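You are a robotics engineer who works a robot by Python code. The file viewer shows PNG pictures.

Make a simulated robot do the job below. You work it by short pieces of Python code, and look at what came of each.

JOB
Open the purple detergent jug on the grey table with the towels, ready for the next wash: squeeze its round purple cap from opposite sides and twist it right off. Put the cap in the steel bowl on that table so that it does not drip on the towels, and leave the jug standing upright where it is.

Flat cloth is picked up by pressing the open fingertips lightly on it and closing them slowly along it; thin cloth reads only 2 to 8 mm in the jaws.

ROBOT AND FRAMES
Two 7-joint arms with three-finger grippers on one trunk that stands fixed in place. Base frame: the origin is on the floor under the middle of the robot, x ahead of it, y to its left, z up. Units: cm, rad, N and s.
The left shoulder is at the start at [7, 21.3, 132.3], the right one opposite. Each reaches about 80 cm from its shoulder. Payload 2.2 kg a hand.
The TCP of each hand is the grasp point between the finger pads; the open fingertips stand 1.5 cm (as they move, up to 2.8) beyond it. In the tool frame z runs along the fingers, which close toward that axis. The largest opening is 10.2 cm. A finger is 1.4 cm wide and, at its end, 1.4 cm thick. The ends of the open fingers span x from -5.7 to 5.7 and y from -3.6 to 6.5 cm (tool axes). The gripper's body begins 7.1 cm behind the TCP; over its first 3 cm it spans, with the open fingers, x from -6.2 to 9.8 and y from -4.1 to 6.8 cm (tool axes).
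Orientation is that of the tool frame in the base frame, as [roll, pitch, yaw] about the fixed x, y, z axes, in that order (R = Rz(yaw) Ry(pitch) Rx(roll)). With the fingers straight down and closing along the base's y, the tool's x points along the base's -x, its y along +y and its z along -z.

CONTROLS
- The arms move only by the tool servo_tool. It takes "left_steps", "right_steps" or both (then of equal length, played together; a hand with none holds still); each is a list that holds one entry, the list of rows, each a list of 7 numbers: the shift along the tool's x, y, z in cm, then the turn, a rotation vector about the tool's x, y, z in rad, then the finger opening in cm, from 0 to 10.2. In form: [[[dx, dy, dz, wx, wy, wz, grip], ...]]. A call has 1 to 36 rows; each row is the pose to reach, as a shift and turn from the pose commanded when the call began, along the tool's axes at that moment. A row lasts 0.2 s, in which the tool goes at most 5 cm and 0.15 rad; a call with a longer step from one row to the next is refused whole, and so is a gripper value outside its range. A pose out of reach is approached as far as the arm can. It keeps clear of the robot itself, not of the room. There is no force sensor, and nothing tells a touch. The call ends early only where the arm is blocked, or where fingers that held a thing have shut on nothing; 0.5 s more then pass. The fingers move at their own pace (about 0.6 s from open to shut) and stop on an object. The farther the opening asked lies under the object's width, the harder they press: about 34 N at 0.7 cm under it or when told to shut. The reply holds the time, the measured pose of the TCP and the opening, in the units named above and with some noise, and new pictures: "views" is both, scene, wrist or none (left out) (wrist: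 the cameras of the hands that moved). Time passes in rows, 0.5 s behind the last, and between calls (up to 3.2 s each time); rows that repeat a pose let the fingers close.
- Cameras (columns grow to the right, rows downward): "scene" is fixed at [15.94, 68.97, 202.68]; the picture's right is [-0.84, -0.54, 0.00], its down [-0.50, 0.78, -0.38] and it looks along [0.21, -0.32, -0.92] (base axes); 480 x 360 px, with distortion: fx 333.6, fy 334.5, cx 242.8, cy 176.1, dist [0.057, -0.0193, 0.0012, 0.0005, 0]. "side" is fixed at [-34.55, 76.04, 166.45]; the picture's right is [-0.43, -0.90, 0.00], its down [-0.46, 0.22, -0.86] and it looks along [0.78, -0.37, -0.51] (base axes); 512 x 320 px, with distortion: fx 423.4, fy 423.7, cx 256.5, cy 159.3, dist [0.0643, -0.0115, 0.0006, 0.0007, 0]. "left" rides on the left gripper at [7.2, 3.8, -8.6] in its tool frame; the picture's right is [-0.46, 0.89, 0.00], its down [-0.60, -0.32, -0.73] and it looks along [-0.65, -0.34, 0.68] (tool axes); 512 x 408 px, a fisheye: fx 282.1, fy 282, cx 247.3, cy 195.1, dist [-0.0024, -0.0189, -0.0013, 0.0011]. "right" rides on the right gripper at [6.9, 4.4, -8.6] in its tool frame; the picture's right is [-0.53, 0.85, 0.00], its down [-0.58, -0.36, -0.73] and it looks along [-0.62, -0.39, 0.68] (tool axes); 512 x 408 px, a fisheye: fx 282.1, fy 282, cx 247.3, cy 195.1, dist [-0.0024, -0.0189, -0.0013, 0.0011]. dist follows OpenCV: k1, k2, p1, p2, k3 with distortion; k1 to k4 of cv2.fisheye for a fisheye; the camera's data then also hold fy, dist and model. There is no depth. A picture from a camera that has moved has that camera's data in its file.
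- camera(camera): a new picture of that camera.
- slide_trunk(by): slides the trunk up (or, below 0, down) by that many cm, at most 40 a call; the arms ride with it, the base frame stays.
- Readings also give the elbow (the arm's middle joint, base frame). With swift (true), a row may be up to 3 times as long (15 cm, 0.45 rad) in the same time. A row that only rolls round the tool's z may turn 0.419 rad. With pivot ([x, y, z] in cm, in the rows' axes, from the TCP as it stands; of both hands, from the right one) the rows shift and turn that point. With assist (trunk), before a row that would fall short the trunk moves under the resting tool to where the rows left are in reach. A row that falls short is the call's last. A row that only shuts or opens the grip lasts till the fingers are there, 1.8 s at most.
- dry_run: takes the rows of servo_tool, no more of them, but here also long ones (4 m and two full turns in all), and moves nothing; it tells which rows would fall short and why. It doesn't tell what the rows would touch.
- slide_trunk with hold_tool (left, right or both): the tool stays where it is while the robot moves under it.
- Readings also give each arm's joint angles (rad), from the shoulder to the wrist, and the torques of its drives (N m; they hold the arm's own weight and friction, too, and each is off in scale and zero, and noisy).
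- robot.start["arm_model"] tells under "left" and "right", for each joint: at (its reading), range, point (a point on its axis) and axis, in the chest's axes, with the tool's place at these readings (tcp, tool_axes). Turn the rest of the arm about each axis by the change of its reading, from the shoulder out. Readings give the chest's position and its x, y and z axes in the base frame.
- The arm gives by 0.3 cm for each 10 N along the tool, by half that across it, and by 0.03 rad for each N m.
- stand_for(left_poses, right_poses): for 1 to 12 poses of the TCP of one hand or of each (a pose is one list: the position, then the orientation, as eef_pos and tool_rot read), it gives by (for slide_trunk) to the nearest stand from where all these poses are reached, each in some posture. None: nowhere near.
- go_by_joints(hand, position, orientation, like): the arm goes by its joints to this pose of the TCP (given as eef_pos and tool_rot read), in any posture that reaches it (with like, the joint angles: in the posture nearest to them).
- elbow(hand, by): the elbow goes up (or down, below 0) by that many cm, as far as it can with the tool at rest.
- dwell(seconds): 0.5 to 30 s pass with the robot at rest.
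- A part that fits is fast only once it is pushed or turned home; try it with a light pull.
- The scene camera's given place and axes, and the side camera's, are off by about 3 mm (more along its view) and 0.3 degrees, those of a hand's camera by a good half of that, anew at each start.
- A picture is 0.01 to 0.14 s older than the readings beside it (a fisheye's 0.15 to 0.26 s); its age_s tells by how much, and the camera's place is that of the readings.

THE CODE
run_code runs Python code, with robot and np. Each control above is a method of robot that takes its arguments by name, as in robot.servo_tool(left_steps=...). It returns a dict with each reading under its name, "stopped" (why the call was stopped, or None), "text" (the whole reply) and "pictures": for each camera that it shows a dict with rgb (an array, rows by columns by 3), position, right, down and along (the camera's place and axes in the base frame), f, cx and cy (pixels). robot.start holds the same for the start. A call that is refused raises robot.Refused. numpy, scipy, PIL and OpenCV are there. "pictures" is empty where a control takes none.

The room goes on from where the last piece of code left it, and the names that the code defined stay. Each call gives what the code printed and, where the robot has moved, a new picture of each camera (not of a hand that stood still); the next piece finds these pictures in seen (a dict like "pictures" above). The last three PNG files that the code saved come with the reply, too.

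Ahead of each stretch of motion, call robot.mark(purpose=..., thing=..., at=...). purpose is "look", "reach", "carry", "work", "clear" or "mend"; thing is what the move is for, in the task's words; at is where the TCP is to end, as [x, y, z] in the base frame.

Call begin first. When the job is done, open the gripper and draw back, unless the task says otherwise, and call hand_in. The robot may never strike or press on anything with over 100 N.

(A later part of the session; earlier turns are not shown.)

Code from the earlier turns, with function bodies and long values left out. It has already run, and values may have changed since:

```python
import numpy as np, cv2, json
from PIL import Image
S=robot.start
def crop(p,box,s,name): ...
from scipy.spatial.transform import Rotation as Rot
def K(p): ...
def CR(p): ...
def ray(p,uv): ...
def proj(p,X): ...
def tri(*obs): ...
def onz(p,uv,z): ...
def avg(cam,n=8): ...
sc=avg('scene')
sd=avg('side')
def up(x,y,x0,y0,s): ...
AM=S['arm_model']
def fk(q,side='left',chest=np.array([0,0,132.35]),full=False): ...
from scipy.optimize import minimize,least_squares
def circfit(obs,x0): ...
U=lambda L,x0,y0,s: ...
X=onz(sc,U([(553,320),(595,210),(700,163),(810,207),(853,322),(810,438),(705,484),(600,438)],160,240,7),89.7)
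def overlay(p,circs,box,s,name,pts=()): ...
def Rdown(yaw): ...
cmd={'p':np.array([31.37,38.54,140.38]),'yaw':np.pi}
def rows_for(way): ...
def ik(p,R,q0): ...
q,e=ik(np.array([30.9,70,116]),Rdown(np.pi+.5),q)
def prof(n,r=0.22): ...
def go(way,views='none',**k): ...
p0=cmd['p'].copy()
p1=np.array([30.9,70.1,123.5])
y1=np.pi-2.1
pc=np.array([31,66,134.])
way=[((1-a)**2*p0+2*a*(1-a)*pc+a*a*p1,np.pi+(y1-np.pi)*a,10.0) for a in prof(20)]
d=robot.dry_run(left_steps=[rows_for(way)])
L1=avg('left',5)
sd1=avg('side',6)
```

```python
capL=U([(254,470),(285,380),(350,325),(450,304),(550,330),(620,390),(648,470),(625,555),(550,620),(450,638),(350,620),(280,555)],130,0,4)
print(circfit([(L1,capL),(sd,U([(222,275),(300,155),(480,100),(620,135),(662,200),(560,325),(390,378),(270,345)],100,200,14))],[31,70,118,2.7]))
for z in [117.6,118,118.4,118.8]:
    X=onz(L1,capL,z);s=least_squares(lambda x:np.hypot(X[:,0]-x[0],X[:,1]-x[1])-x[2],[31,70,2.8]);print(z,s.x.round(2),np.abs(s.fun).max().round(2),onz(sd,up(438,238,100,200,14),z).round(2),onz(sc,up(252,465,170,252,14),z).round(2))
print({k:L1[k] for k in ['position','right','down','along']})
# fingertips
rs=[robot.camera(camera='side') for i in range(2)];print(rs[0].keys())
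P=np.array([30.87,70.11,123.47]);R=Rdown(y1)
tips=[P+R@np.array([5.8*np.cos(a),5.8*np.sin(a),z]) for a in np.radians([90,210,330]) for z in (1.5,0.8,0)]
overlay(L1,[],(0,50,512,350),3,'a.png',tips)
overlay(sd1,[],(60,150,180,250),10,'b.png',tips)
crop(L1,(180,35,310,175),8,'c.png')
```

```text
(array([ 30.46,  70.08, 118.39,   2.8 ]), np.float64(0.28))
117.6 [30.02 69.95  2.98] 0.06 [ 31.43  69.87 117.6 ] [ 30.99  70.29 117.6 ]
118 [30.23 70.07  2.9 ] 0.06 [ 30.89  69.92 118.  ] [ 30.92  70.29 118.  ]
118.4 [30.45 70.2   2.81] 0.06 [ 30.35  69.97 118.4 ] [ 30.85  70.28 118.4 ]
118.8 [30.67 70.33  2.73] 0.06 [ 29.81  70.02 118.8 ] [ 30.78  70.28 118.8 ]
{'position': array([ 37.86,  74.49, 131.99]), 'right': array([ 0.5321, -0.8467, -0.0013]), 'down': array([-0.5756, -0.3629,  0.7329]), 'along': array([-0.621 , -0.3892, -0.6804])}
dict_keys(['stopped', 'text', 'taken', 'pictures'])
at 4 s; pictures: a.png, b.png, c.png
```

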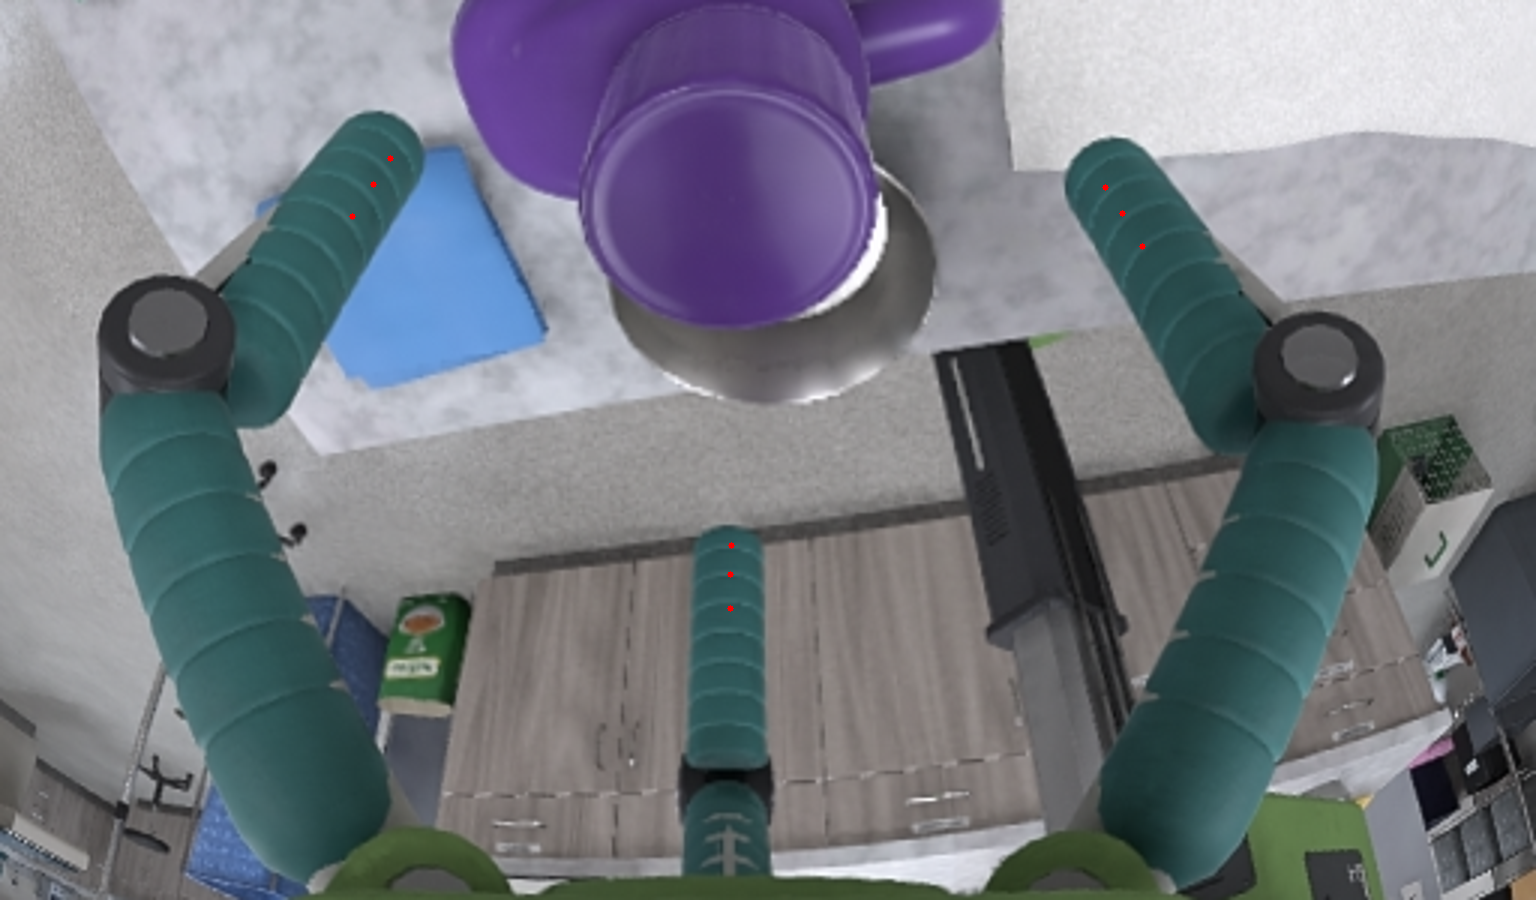

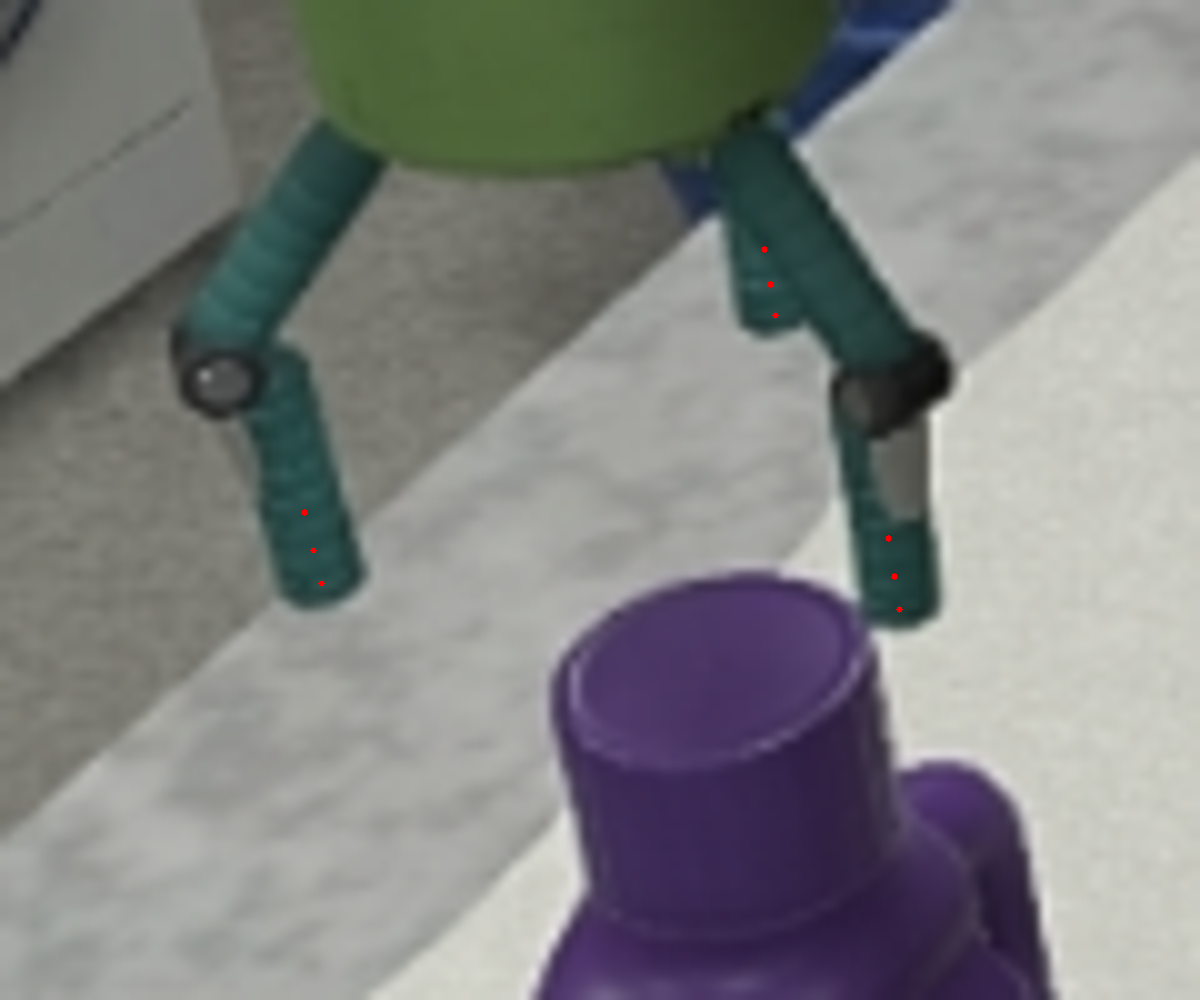

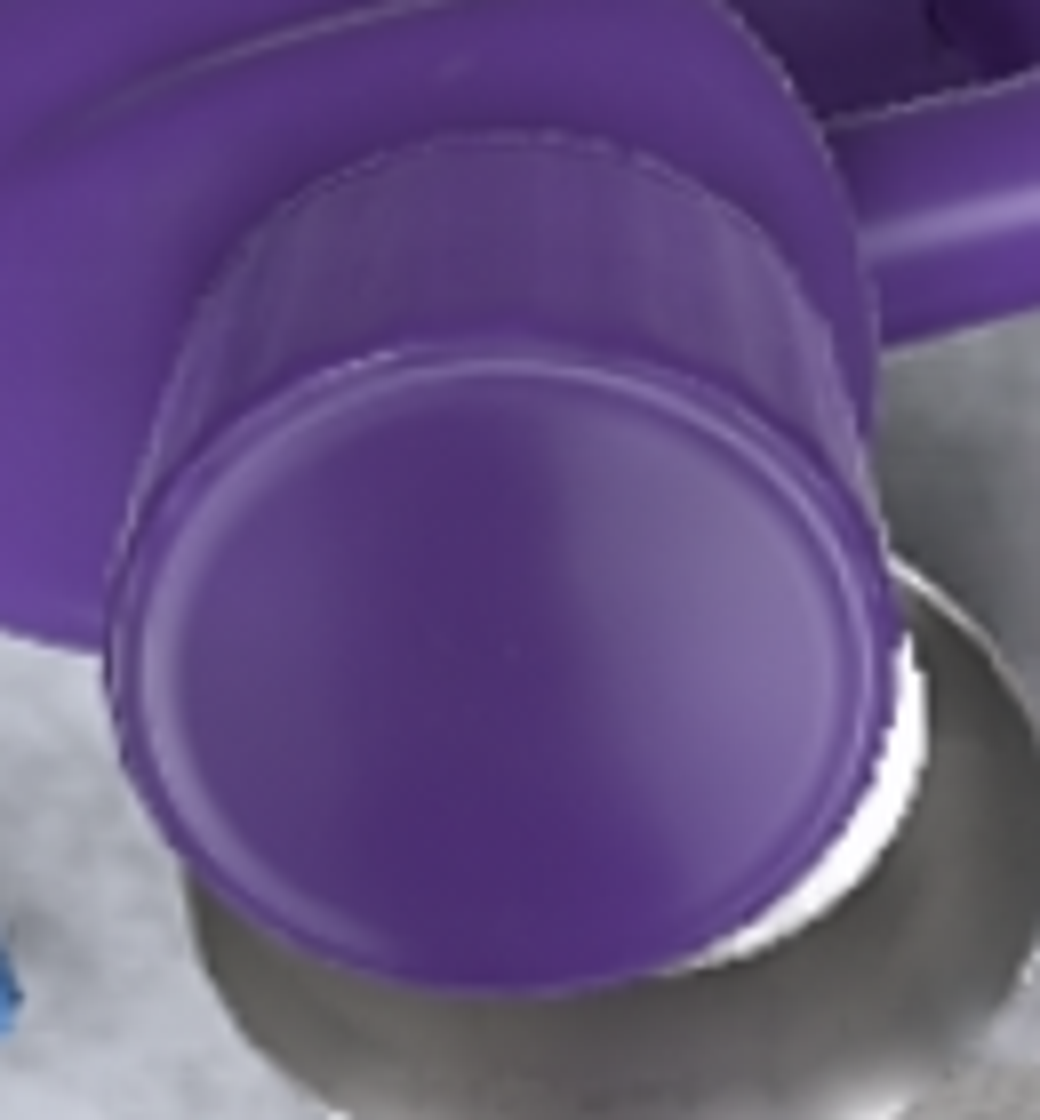

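```python
G=np.array([30.47,70.12,117.3])
robot.mark(purpose='reach',thing='round purple cap of the detergent jug',at=G.tolist())
p0=cmd['p'].copy()
way=[(p0+(G-p0)*np.array([min(1,2*a),min(1,2*a),a]),y1,10-2.4*a) for a in prof(6,.3)]+[(G,y1,4.0)]
r=go(way)
L2=avg('left',4);sd2=avg('side',6);sc2=avg('scene',4)
crop(L2,(106,0,406,330),3,'a.png');crop(sd2,(70,160,200,320),6,'b.png')
```

```text
time: 6.5
left_eef_pos: [30.44, 70.14, 117.41]
left_tool_rot: [3.142, -0.003, 1.042]
left_gripper_width: 5.35
left_joint angles: [-0.033, 1.754, -0.079, 0.925, 1.784, -1.592, -2.747]
left_joint torques: [5.16, 16.95, 6.4, -1.56, 0.12, 0.76, -0.03]
left_elbow: [10.01, 50.96, 137.54]
left joints allow a turn about the tool's z of: [0.175, -5.934]
trunk travel left (down, up): [-86.1, 7.9]
chest position: [-0.11, 0.0, 132.28]
at 7 s; pictures: scene, left, side, a.png, b.png
```

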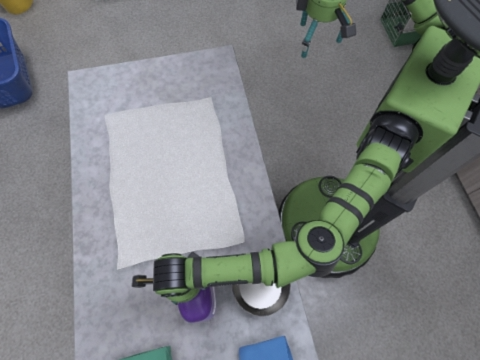

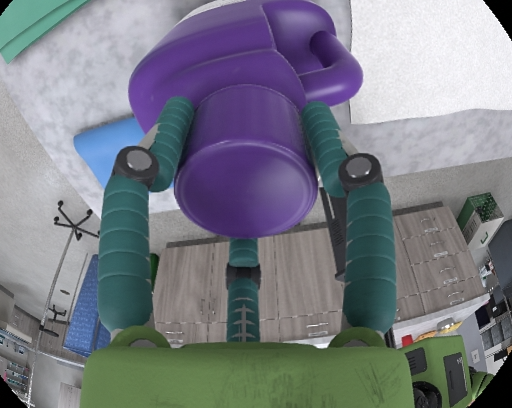

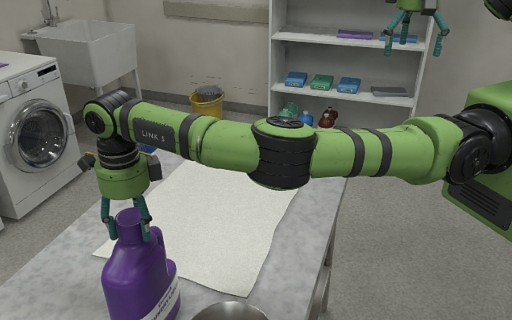

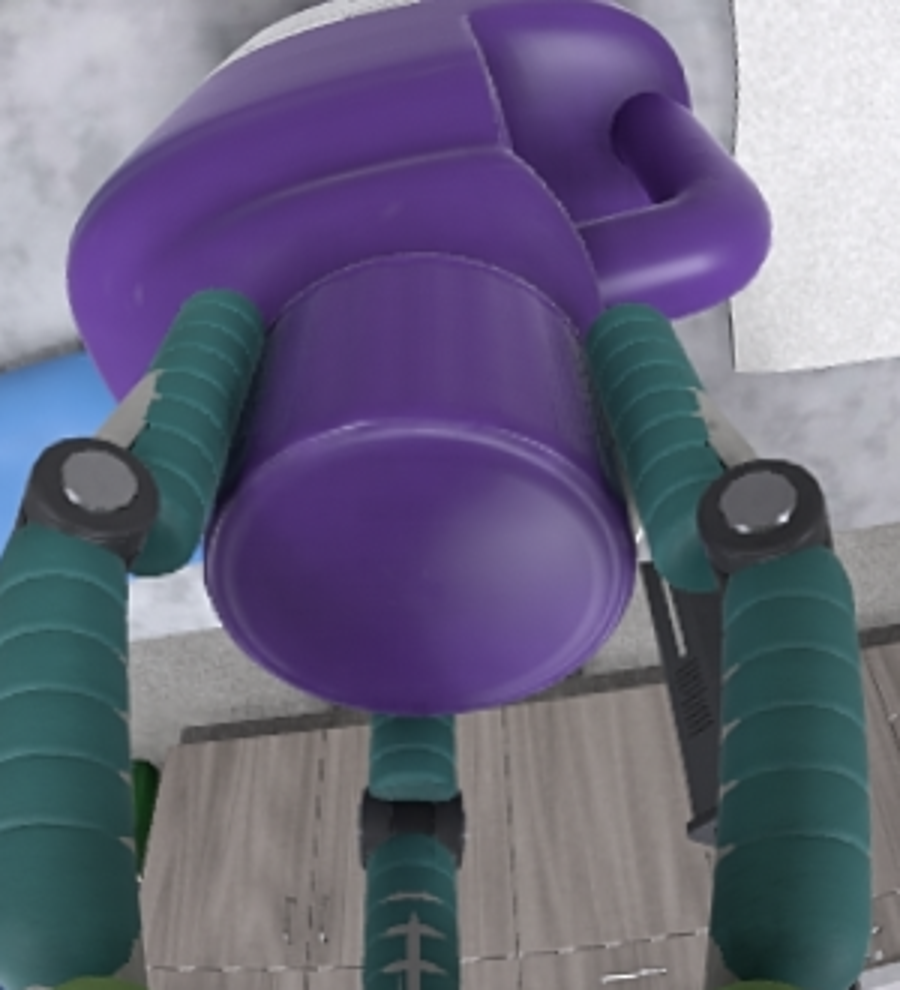

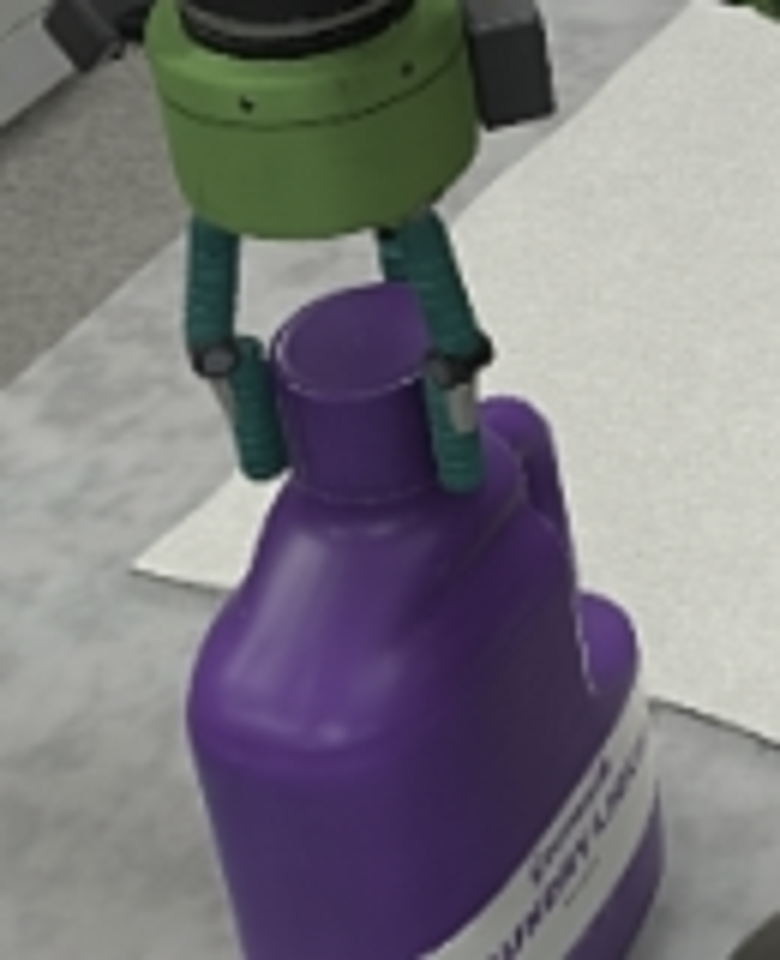

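```python
robot.mark(purpose='work',thing='twist the round purple cap off the jug',at=G.tolist())
Gd=G-[0,0,0.2]
way=[(Gd,y1+0.02,4.0),(Gd,y1+0.1,4.0),(Gd,y1+0.2,4.0),(Gd,y1+0.3,4.0)]
r=go(way)
def cmp(ps,box,s,name):
    ims=[np.array(Image.fromarray(p['rgb']).crop(box).resize(((box[2]-box[0])*s,(box[3]-box[1])*s),Image.BICUBIC)) for p in ps]
    Image.fromarray(np.hstack(ims)).save(name)
L3=avg('left',4);sd3=avg('side',6);sc3=avg('scene',4)
cmp([L2,L3],(106,0,406,330),2,'a.png');cmp([sd2,sd3],(70,160,200,320),5,'b.png');cmp([sc2,sc3],(160,270,230,330),8,'c.png')
```

```text
time: 7.8
left_eef_pos: [30.49, 70.19, 117.4]
left_tool_rot: [3.14, -0.004, 1.328]
left_gripper_width: 5.35
left_joint angles: [-0.04, 1.754, -0.072, 0.92, 1.78, -1.59, -2.464]
left_joint torques: [4.11, 14.14, 5.17, -1.5, 0.35, 0.36, 0.25]
left_elbow: [10.46, 50.82, 137.6]
left joints allow a turn about the tool's z of: [0.524, -5.76]
trunk travel left (down, up): [-86.1, 7.9]
chest position: [0.02, -0.11, 132.22]
at 8 s; pictures: scene, left, side, a.png, b.png, c.png
```

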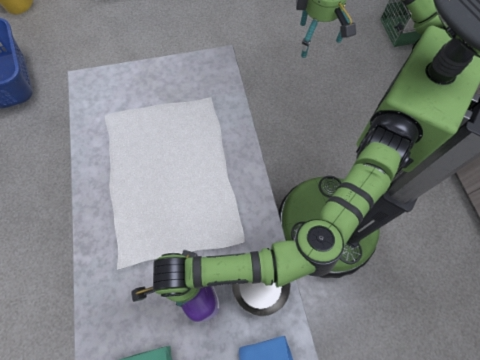

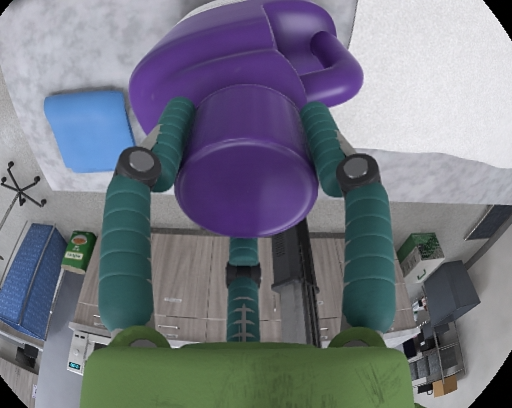

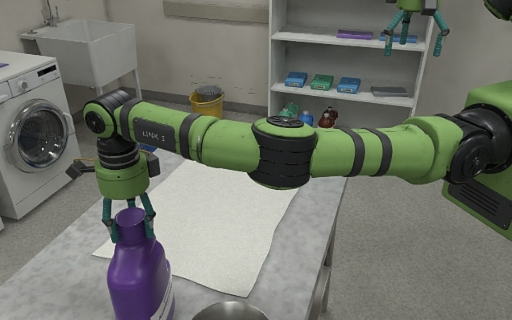

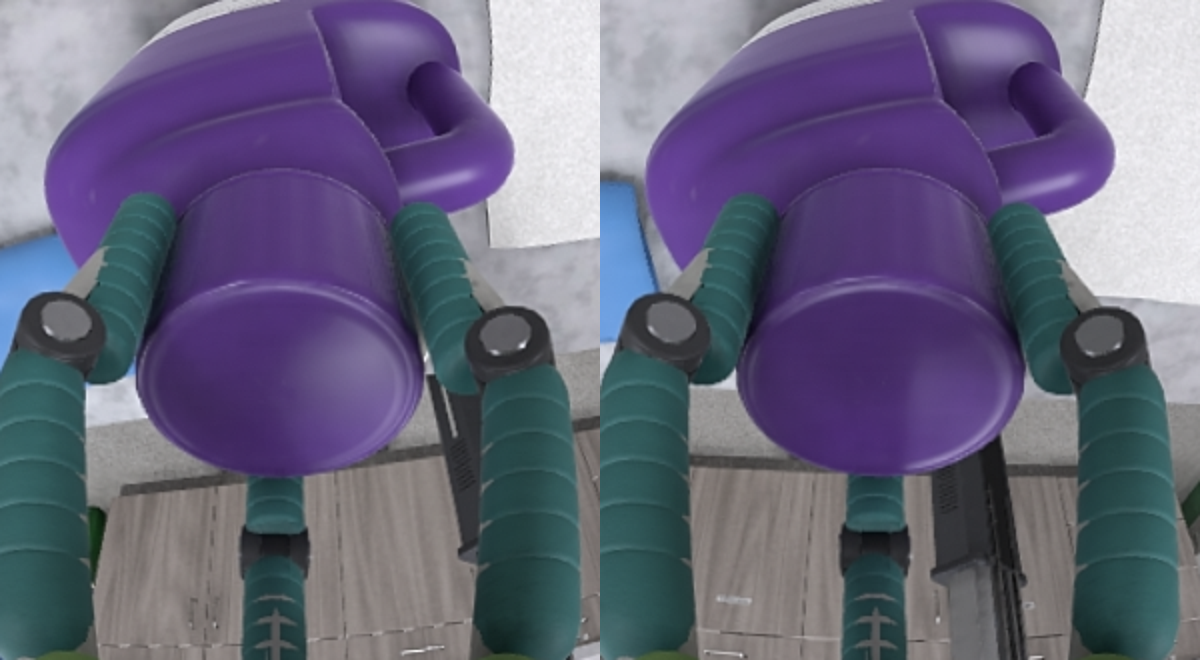

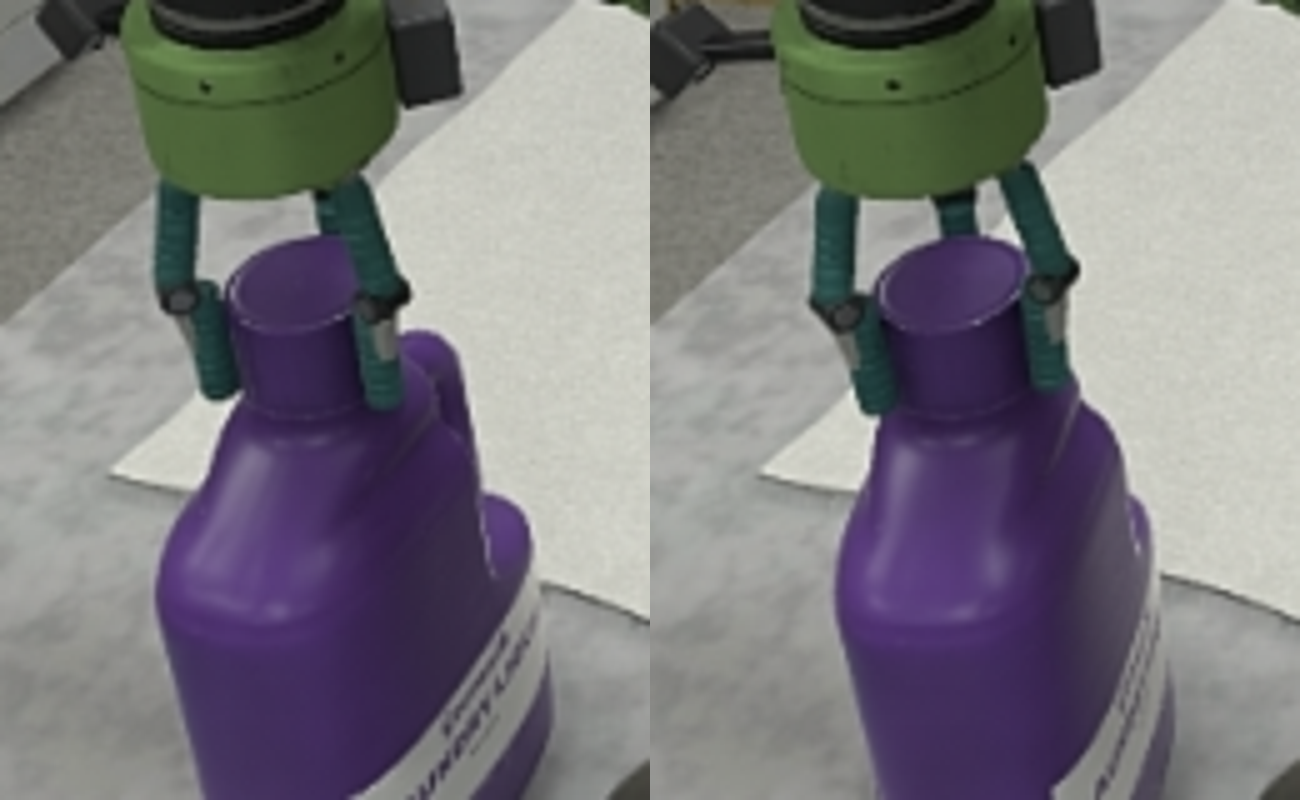

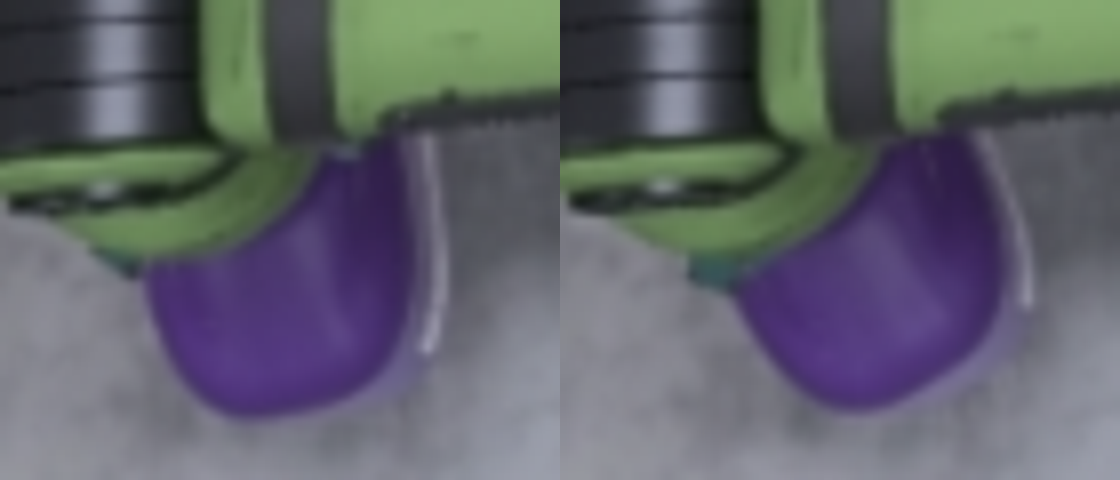

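```python
robot.mark(purpose='mend',thing='turn the detergent jug back as it stood',at=[30.47,70.12,117.4])
xy=[30.47,70.12]
way=[(xy+[117.4],y1+0.25,4.0),(xy+[117.4],y1+0.13,4.0),(xy+[117.4],y1+0.0,4.0),(xy+[117.4],y1-0.06,4.0)]
r4=go(way)
robot.mark(purpose='work',thing='press the jug down by its round purple cap and twist',at=xy+[116.3])
way=[(xy+[117.0],y1-0.05,4.0),(xy+[116.6],y1-0.05,4.0),(xy+[116.3],y1-0.05,4.0)]
r5=go(way)
L5=avg('left',4);sd5=avg('side',6)
cmp([L2,L5],(106,0,406,330),2,'a.png');cmp([sd2,sd5],(70,160,200,320),5,'b.png')
def jac(q):
    P,R=fk(q);J=[]
    for i in range(7):
        d=np.array(q,float);d[i]+=1e-5;P2,R2=fk(d);J.append(np.r_[(P2-P)/100,Rot.from_matrix(R2@R.T).as_rotvec()]/1e-5)
    return np.array(J).T
J=jac(r5['left_joint angles']);print(J.round(2))
dt=np.array(r5['left_joint torques'])-r4['left_joint torques']
print(dt,np.linalg.lstsq(J.T,dt,rcond=None)[0].round(2),J[2]@dt/(J[2]@J[2]))
```

```text
time: 9.2
left_eef_pos: [30.48, 70.25, 117.31]
left_tool_rot: [-3.14, -0.005, 0.993]
left_gripper_width: 5.35
left_joint angles: [-0.024, 1.747, -0.072, 0.925, 1.766, -1.595, -2.798]
left_joint torques: [4.08, 17.39, 6.22, -1.46, 0.15, 0.04, -0.37]
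left_elbow: [9.91, 51.23, 137.5]
left joints allow a turn about the tool's z of: [0.175, -6.109]
trunk travel left (down, up): [-86.1, 7.9]
chest position: [0.02, -0.11, 132.28]
time: 10.5
left_eef_pos: [30.42, 70.14, 117.44]
left_tool_rot: [3.141, -0.014, 0.992]
left_gripper_width: 5.35
left_joint angles: [0.003, 1.738, -0.091, 0.93, 1.754, -1.592, -2.796]
left_joint torques: [1.14, 8.26, 1.97, 0.38, 0.73, -0.52, -0.09]
left_elbow: [9.35, 51.22, 137.0]
left joints allow a turn about the tool's z of: [0.175, -6.109]
trunk travel left (down, up): [-86.1, 7.9]
chest position: [-0.1, -0.18, 132.34]
[[ 0.15 -0.    0.23  0.15  0.13  0.17  0.  ]
 [ 0.    0.15 -0.04 -0.22 -0.17  0.13  0.  ]
 [ 0.23  0.49  0.23 -0.05 -0.    0.    0.  ]
 [-0.    1.    0.   -0.09 -0.8   0.6  -0.01]
 [-1.    0.   -0.99  0.17 -0.6  -0.8  -0.01]
 [ 0.    0.   -0.17 -0.98 -0.03 -0.    1.  ]]
[-2.94 -9.13 -4.25  1.84  0.58 -0.56  0.28] [-34.22 -36.91 -21.6    7.07  -7.32   0.25] -17.77986842794612
at 10 s; pictures: scene, left, side, a.png, b.png
```

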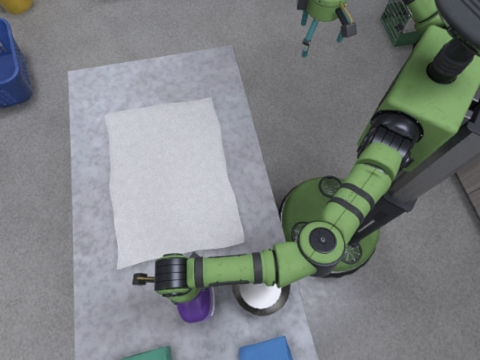

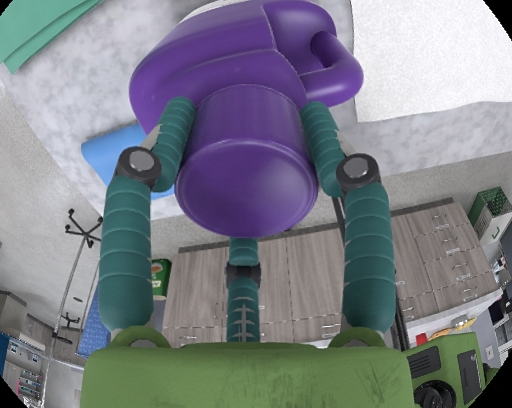

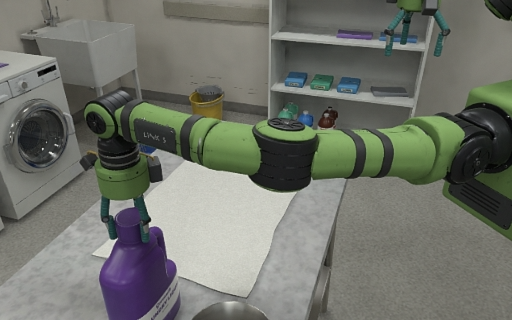

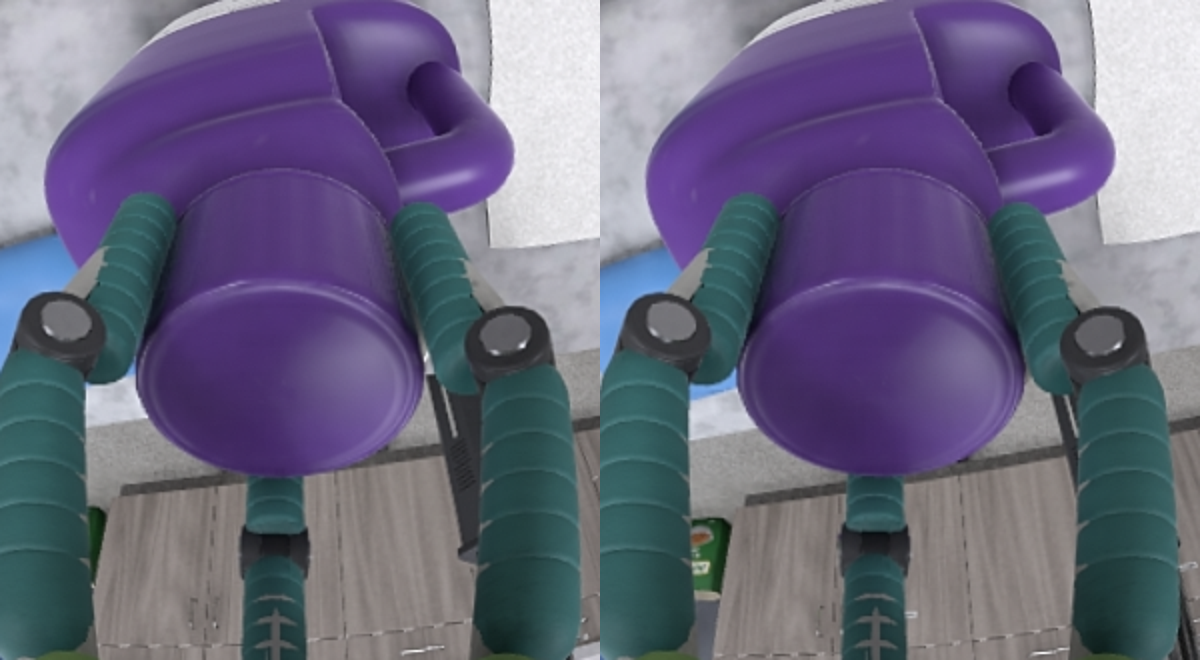

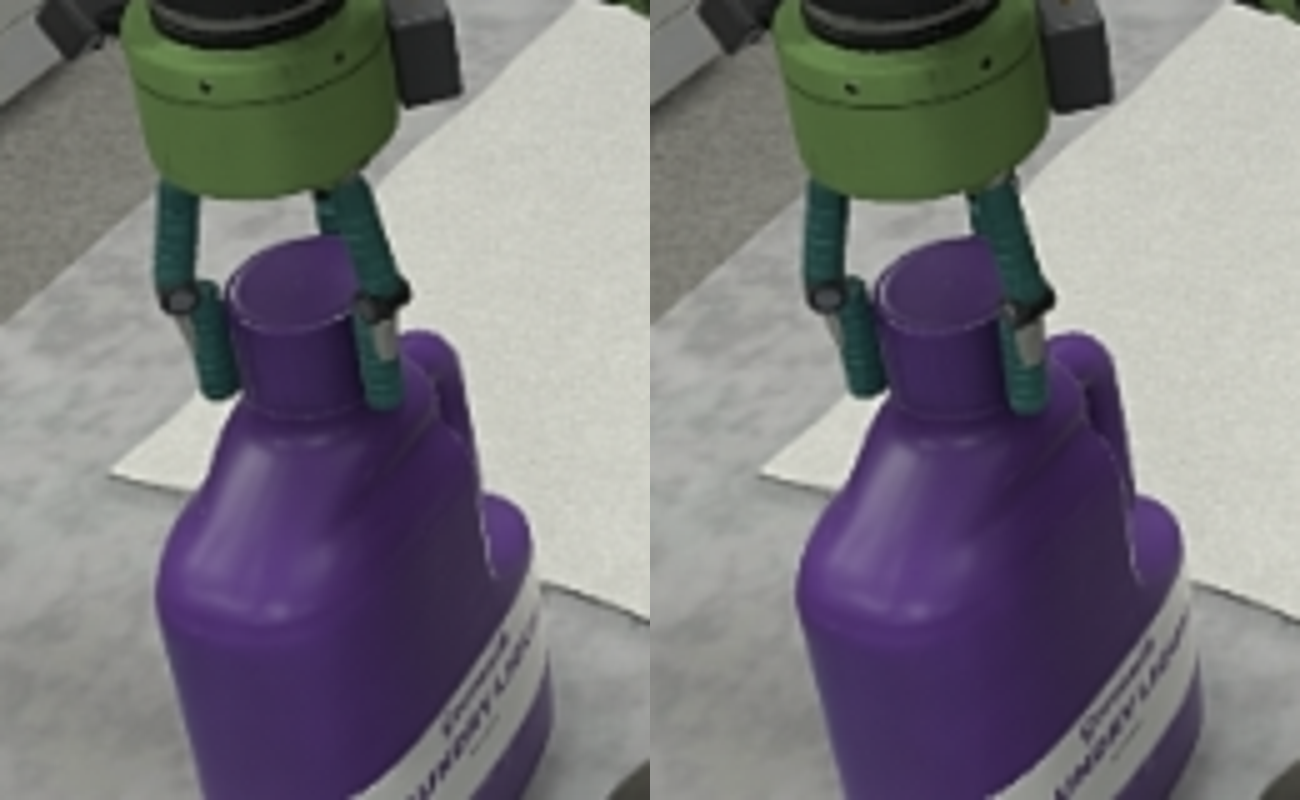

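```python
z=116.0
way=[(xy+[z],y1-0.03,4.0),(xy+[z],y1+0.05,4.0),(xy+[z],y1+0.13,4.0),(xy+[z],y1+0.2,4.0)]
r6=go(way)
def force(r):
    dt=np.array(r['left_joint torques'])-r4['left_joint torques'];return dt.round(2),round(J[2]@dt/(J[2]@J[2]),1)
print(force(r6))
L6=avg('left',4);sd6=avg('side',6)
cmp([L5,L6],(106,0,406,330),2,'a.png');cmp([sd5,sd6],(70,160,200,320),5,'b.png')
```

```text
time: 11.7
left_eef_pos: [30.18, 69.81, 117.5]
left_tool_rot: [-3.141, -0.009, 1.226]
left_gripper_width: 5.35
left_joint angles: [-0.024, 1.749, -0.093, 0.927, 1.78, -1.583, -2.564]
left_joint torques: [0.26, 8.02, 2.71, -0.5, 0.38, 1.18, 0.27]
left_elbow: [10.25, 51.21, 137.53]
left joints allow a turn about the tool's z of: [0.349, -5.76]
trunk travel left (down, up): [-86.1, 7.9]
chest position: [-0.36, -0.56, 132.36]
(array([-3.82, -9.37, -3.51,  0.96,  0.23,  1.14,  0.64]), np.float64(-18.1))
at 12 s; pictures: scene, right, left, side, a.png, b.png
```

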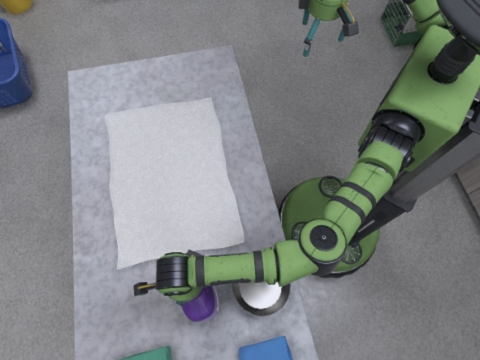

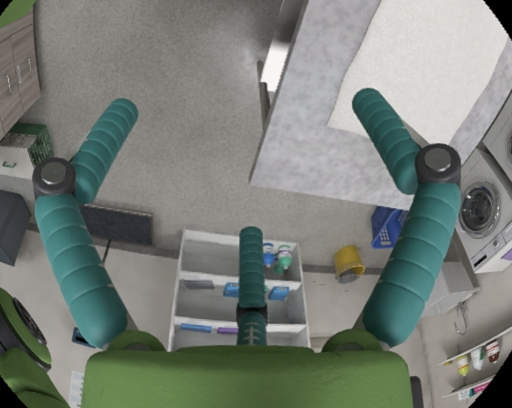

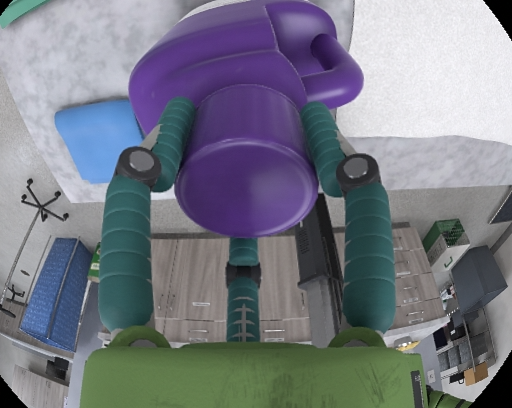

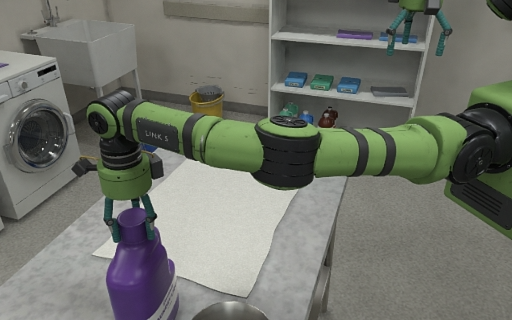

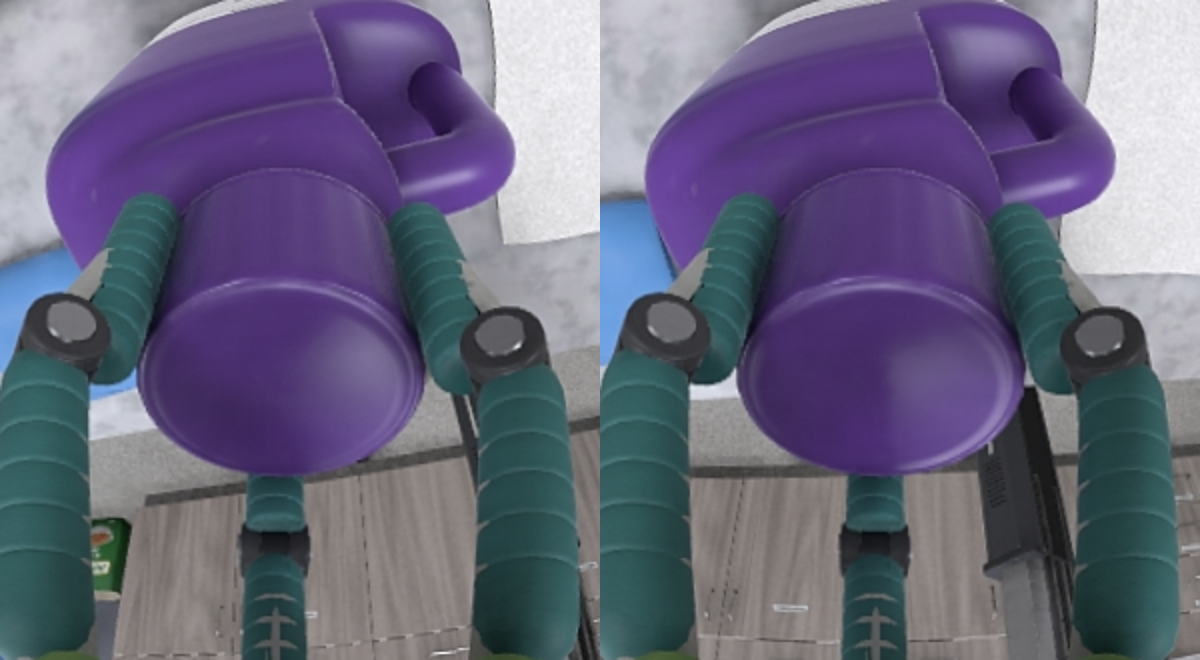

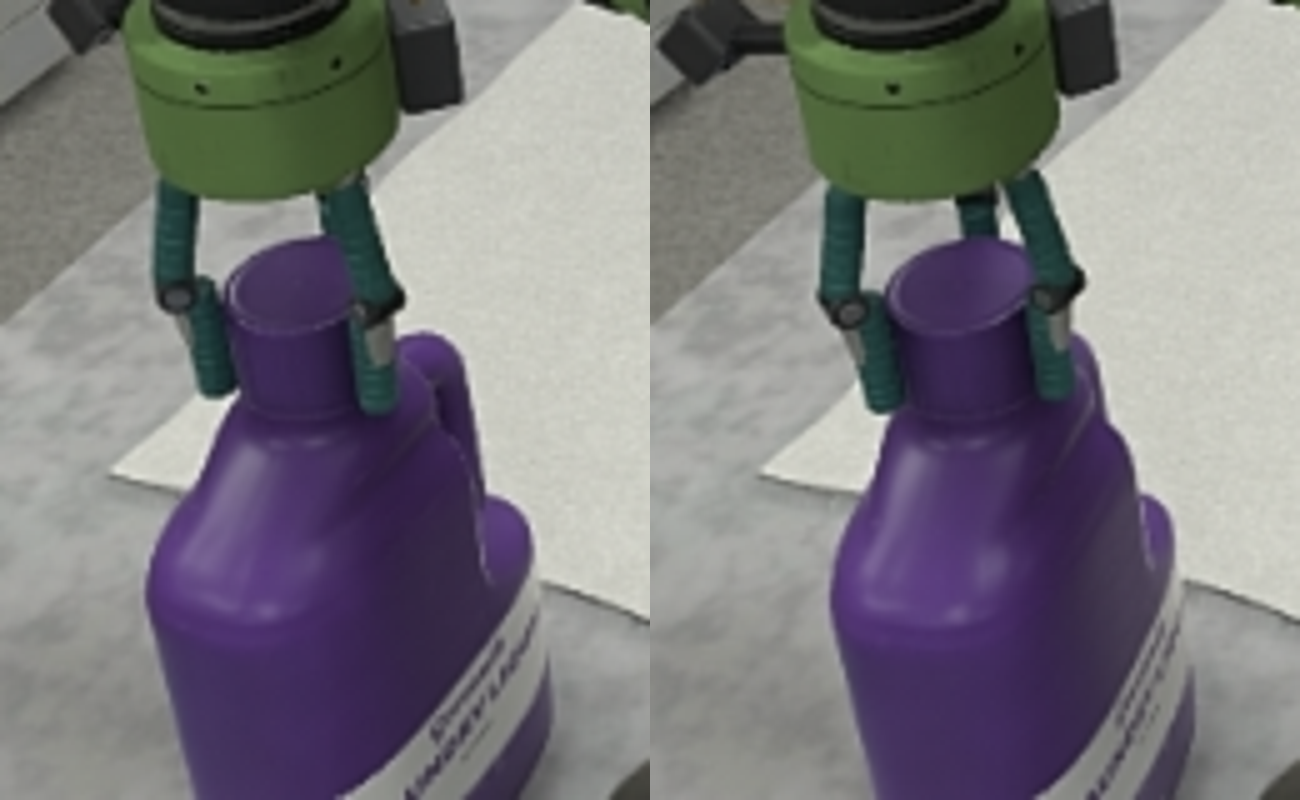

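```python
for n,x in [('r3',r),('r4',r4),('r5',r5),('r6',r6)]:
    Rm=Rot.from_euler('xyz',x['left_tool_rot']).as_matrix()
    P,RR=fk(x['left_joint angles'])
    print(n,x['chest position'],x['chest axes'],'\n   tool z',Rm[:,2].round(4),'fk',P.round(2),RR[:,2].round(3),x['left_eef_pos'],'right',x['right_eef_pos'],x['right_tool_rot'])
sc6=avg('scene',6)
cmp([sc2,sc3,sc6],(160,270,230,330),7,'c.png')
print('edge',onz(sc,[(232,45),(260,145),(292,265),(318,358)],89.5).round(1))
print('towel',onz(sc,[(244,242),(232,190),(222,140),(212,98),(180,254),(117,268)],89.7).round(1))
print('blue/green',onz(sc,[(240,348),(285,337),(170,347),(123,359)],92).round(1))
```

```text
r3 [0.02, -0.11, 132.22] [[1.0, 0.0, 0.0002], [0.0, 1.0, 0.001], [-0.0002, -0.001, 1.0]] 
   tool z [ 0.0025  0.0035 -1.    ] fk [ 30.5   70.22 117.39] [-0.     0.005 -1.   ] [30.49, 70.19, 117.4] right [34.29, 6.03, 140.47] [3.141, -0.001, 3.14]
r4 [0.02, -0.11, 132.28] [[1.0, 0.0, 0.0001], [0.0, 1.0, 0.0001], [-0.0001, -0.0001, 1.0]] 
   tool z [ 0.0014  0.0051 -1.    ] fk [ 30.54  70.18 117.4 ] [ 0.002  0.006 -1.   ] [30.48, 70.25, 117.31] right [34.51, 6.14, 140.4] [3.141, -0.001, 3.14]
r5 [-0.1, -0.18, 132.34] [[1.0, 0.0, 0.0009], [0.0, 1.0, 0.0018], [-0.0009, -0.0018, 1.0]] 
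   tool z [ 0.0082  0.0114 -0.9999] fk [ 30.47  70.26 117.13] [ 0.005  0.008 -1.   ] [30.42, 70.14, 117.44] right [34.24, 6.02, 140.53] [3.139, 0.001, 3.14]
r6 [-0.36, -0.56, 132.36] [[1.0, 0.0, 0.0024], [0.0, 1.0, 0.0041], [-0.0024, -0.0041, 1.0]] 
   tool z [ 0.0025  0.0087 -1.    ] fk [ 30.46  70.17 117.  ] [-0.001  0.004 -1.   ] [30.18, 69.81, 117.5] right [34.09, 5.67, 140.62] [3.137, 0.003, 3.14]
edge [[ 78.9 -19.9  89.5]
 [ 42.9  15.1  89.5]
 [ 10.7  47.2  89.5]
 [ -8.6  66.1  89.5]]
towel [[28.  49.5 89.7]
 [41.8 36.1 89.7]
 [56.3 21.2 89.7]
 [70.4  7.5 89.7]
 [43.8 64.3 89.7]
 [58.4 78.9 89.7]]
blue/green [[12.2 76.3 92. ]
 [ 2.5 66.7 92. ]
 [29.6 87.2 92. ]
 [39.1 96.7 92. ]]
at 12 s; pictures: c.png
```

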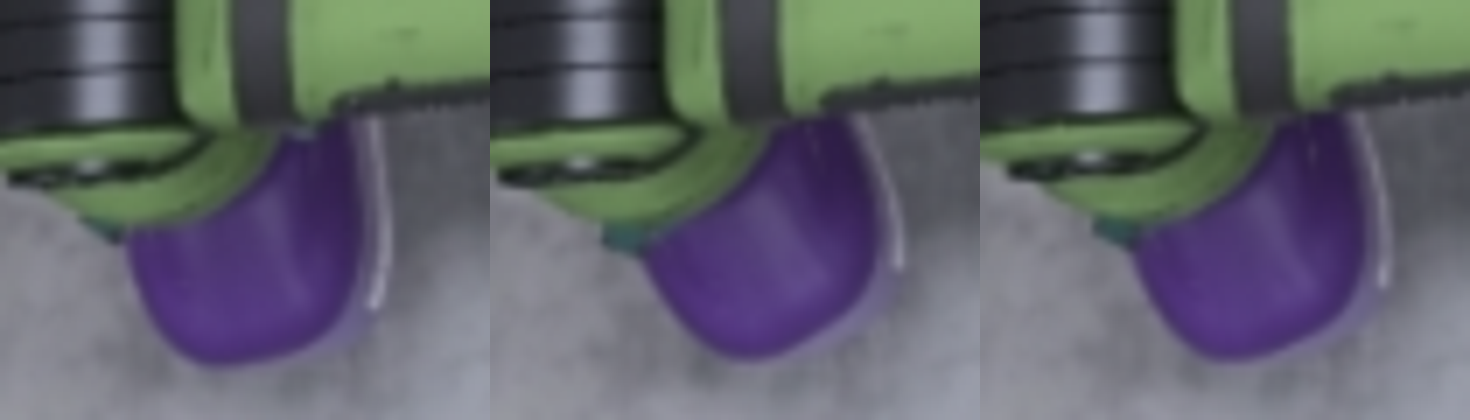

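```python
P=np.array([30.46,70.14,117.38]);R=Rdown(y1)
tips=[P+R@np.array([3.45*np.cos(a),3.45*np.sin(a),z]) for a in np.radians([90,210,330]) for z in (2.8,2.3,1.8)]
circs=[(30.4,69.95,118.35,2.8),(30.4,69.95,114.5,2.8)]+[(*(P+R@np.array([3.45*np.cos(a),3.45*np.sin(a),2.6])),0.7) for a in np.radians([90,210,330])]
overlay(sd2,circs[:2],(100,195,165,260),15,'a.png',tips)
overlay(L2,[(30.45,70.15,118.35,2.8),(30.45,70.15,114.5,2.8)]+circs[2:],(136,60,356,250),5,'b.png',tips)
crop(sd6,(100,195,165,260),15,'c.png')
```

```text
at 12 s; pictures: a.png, b.png, c.png
```

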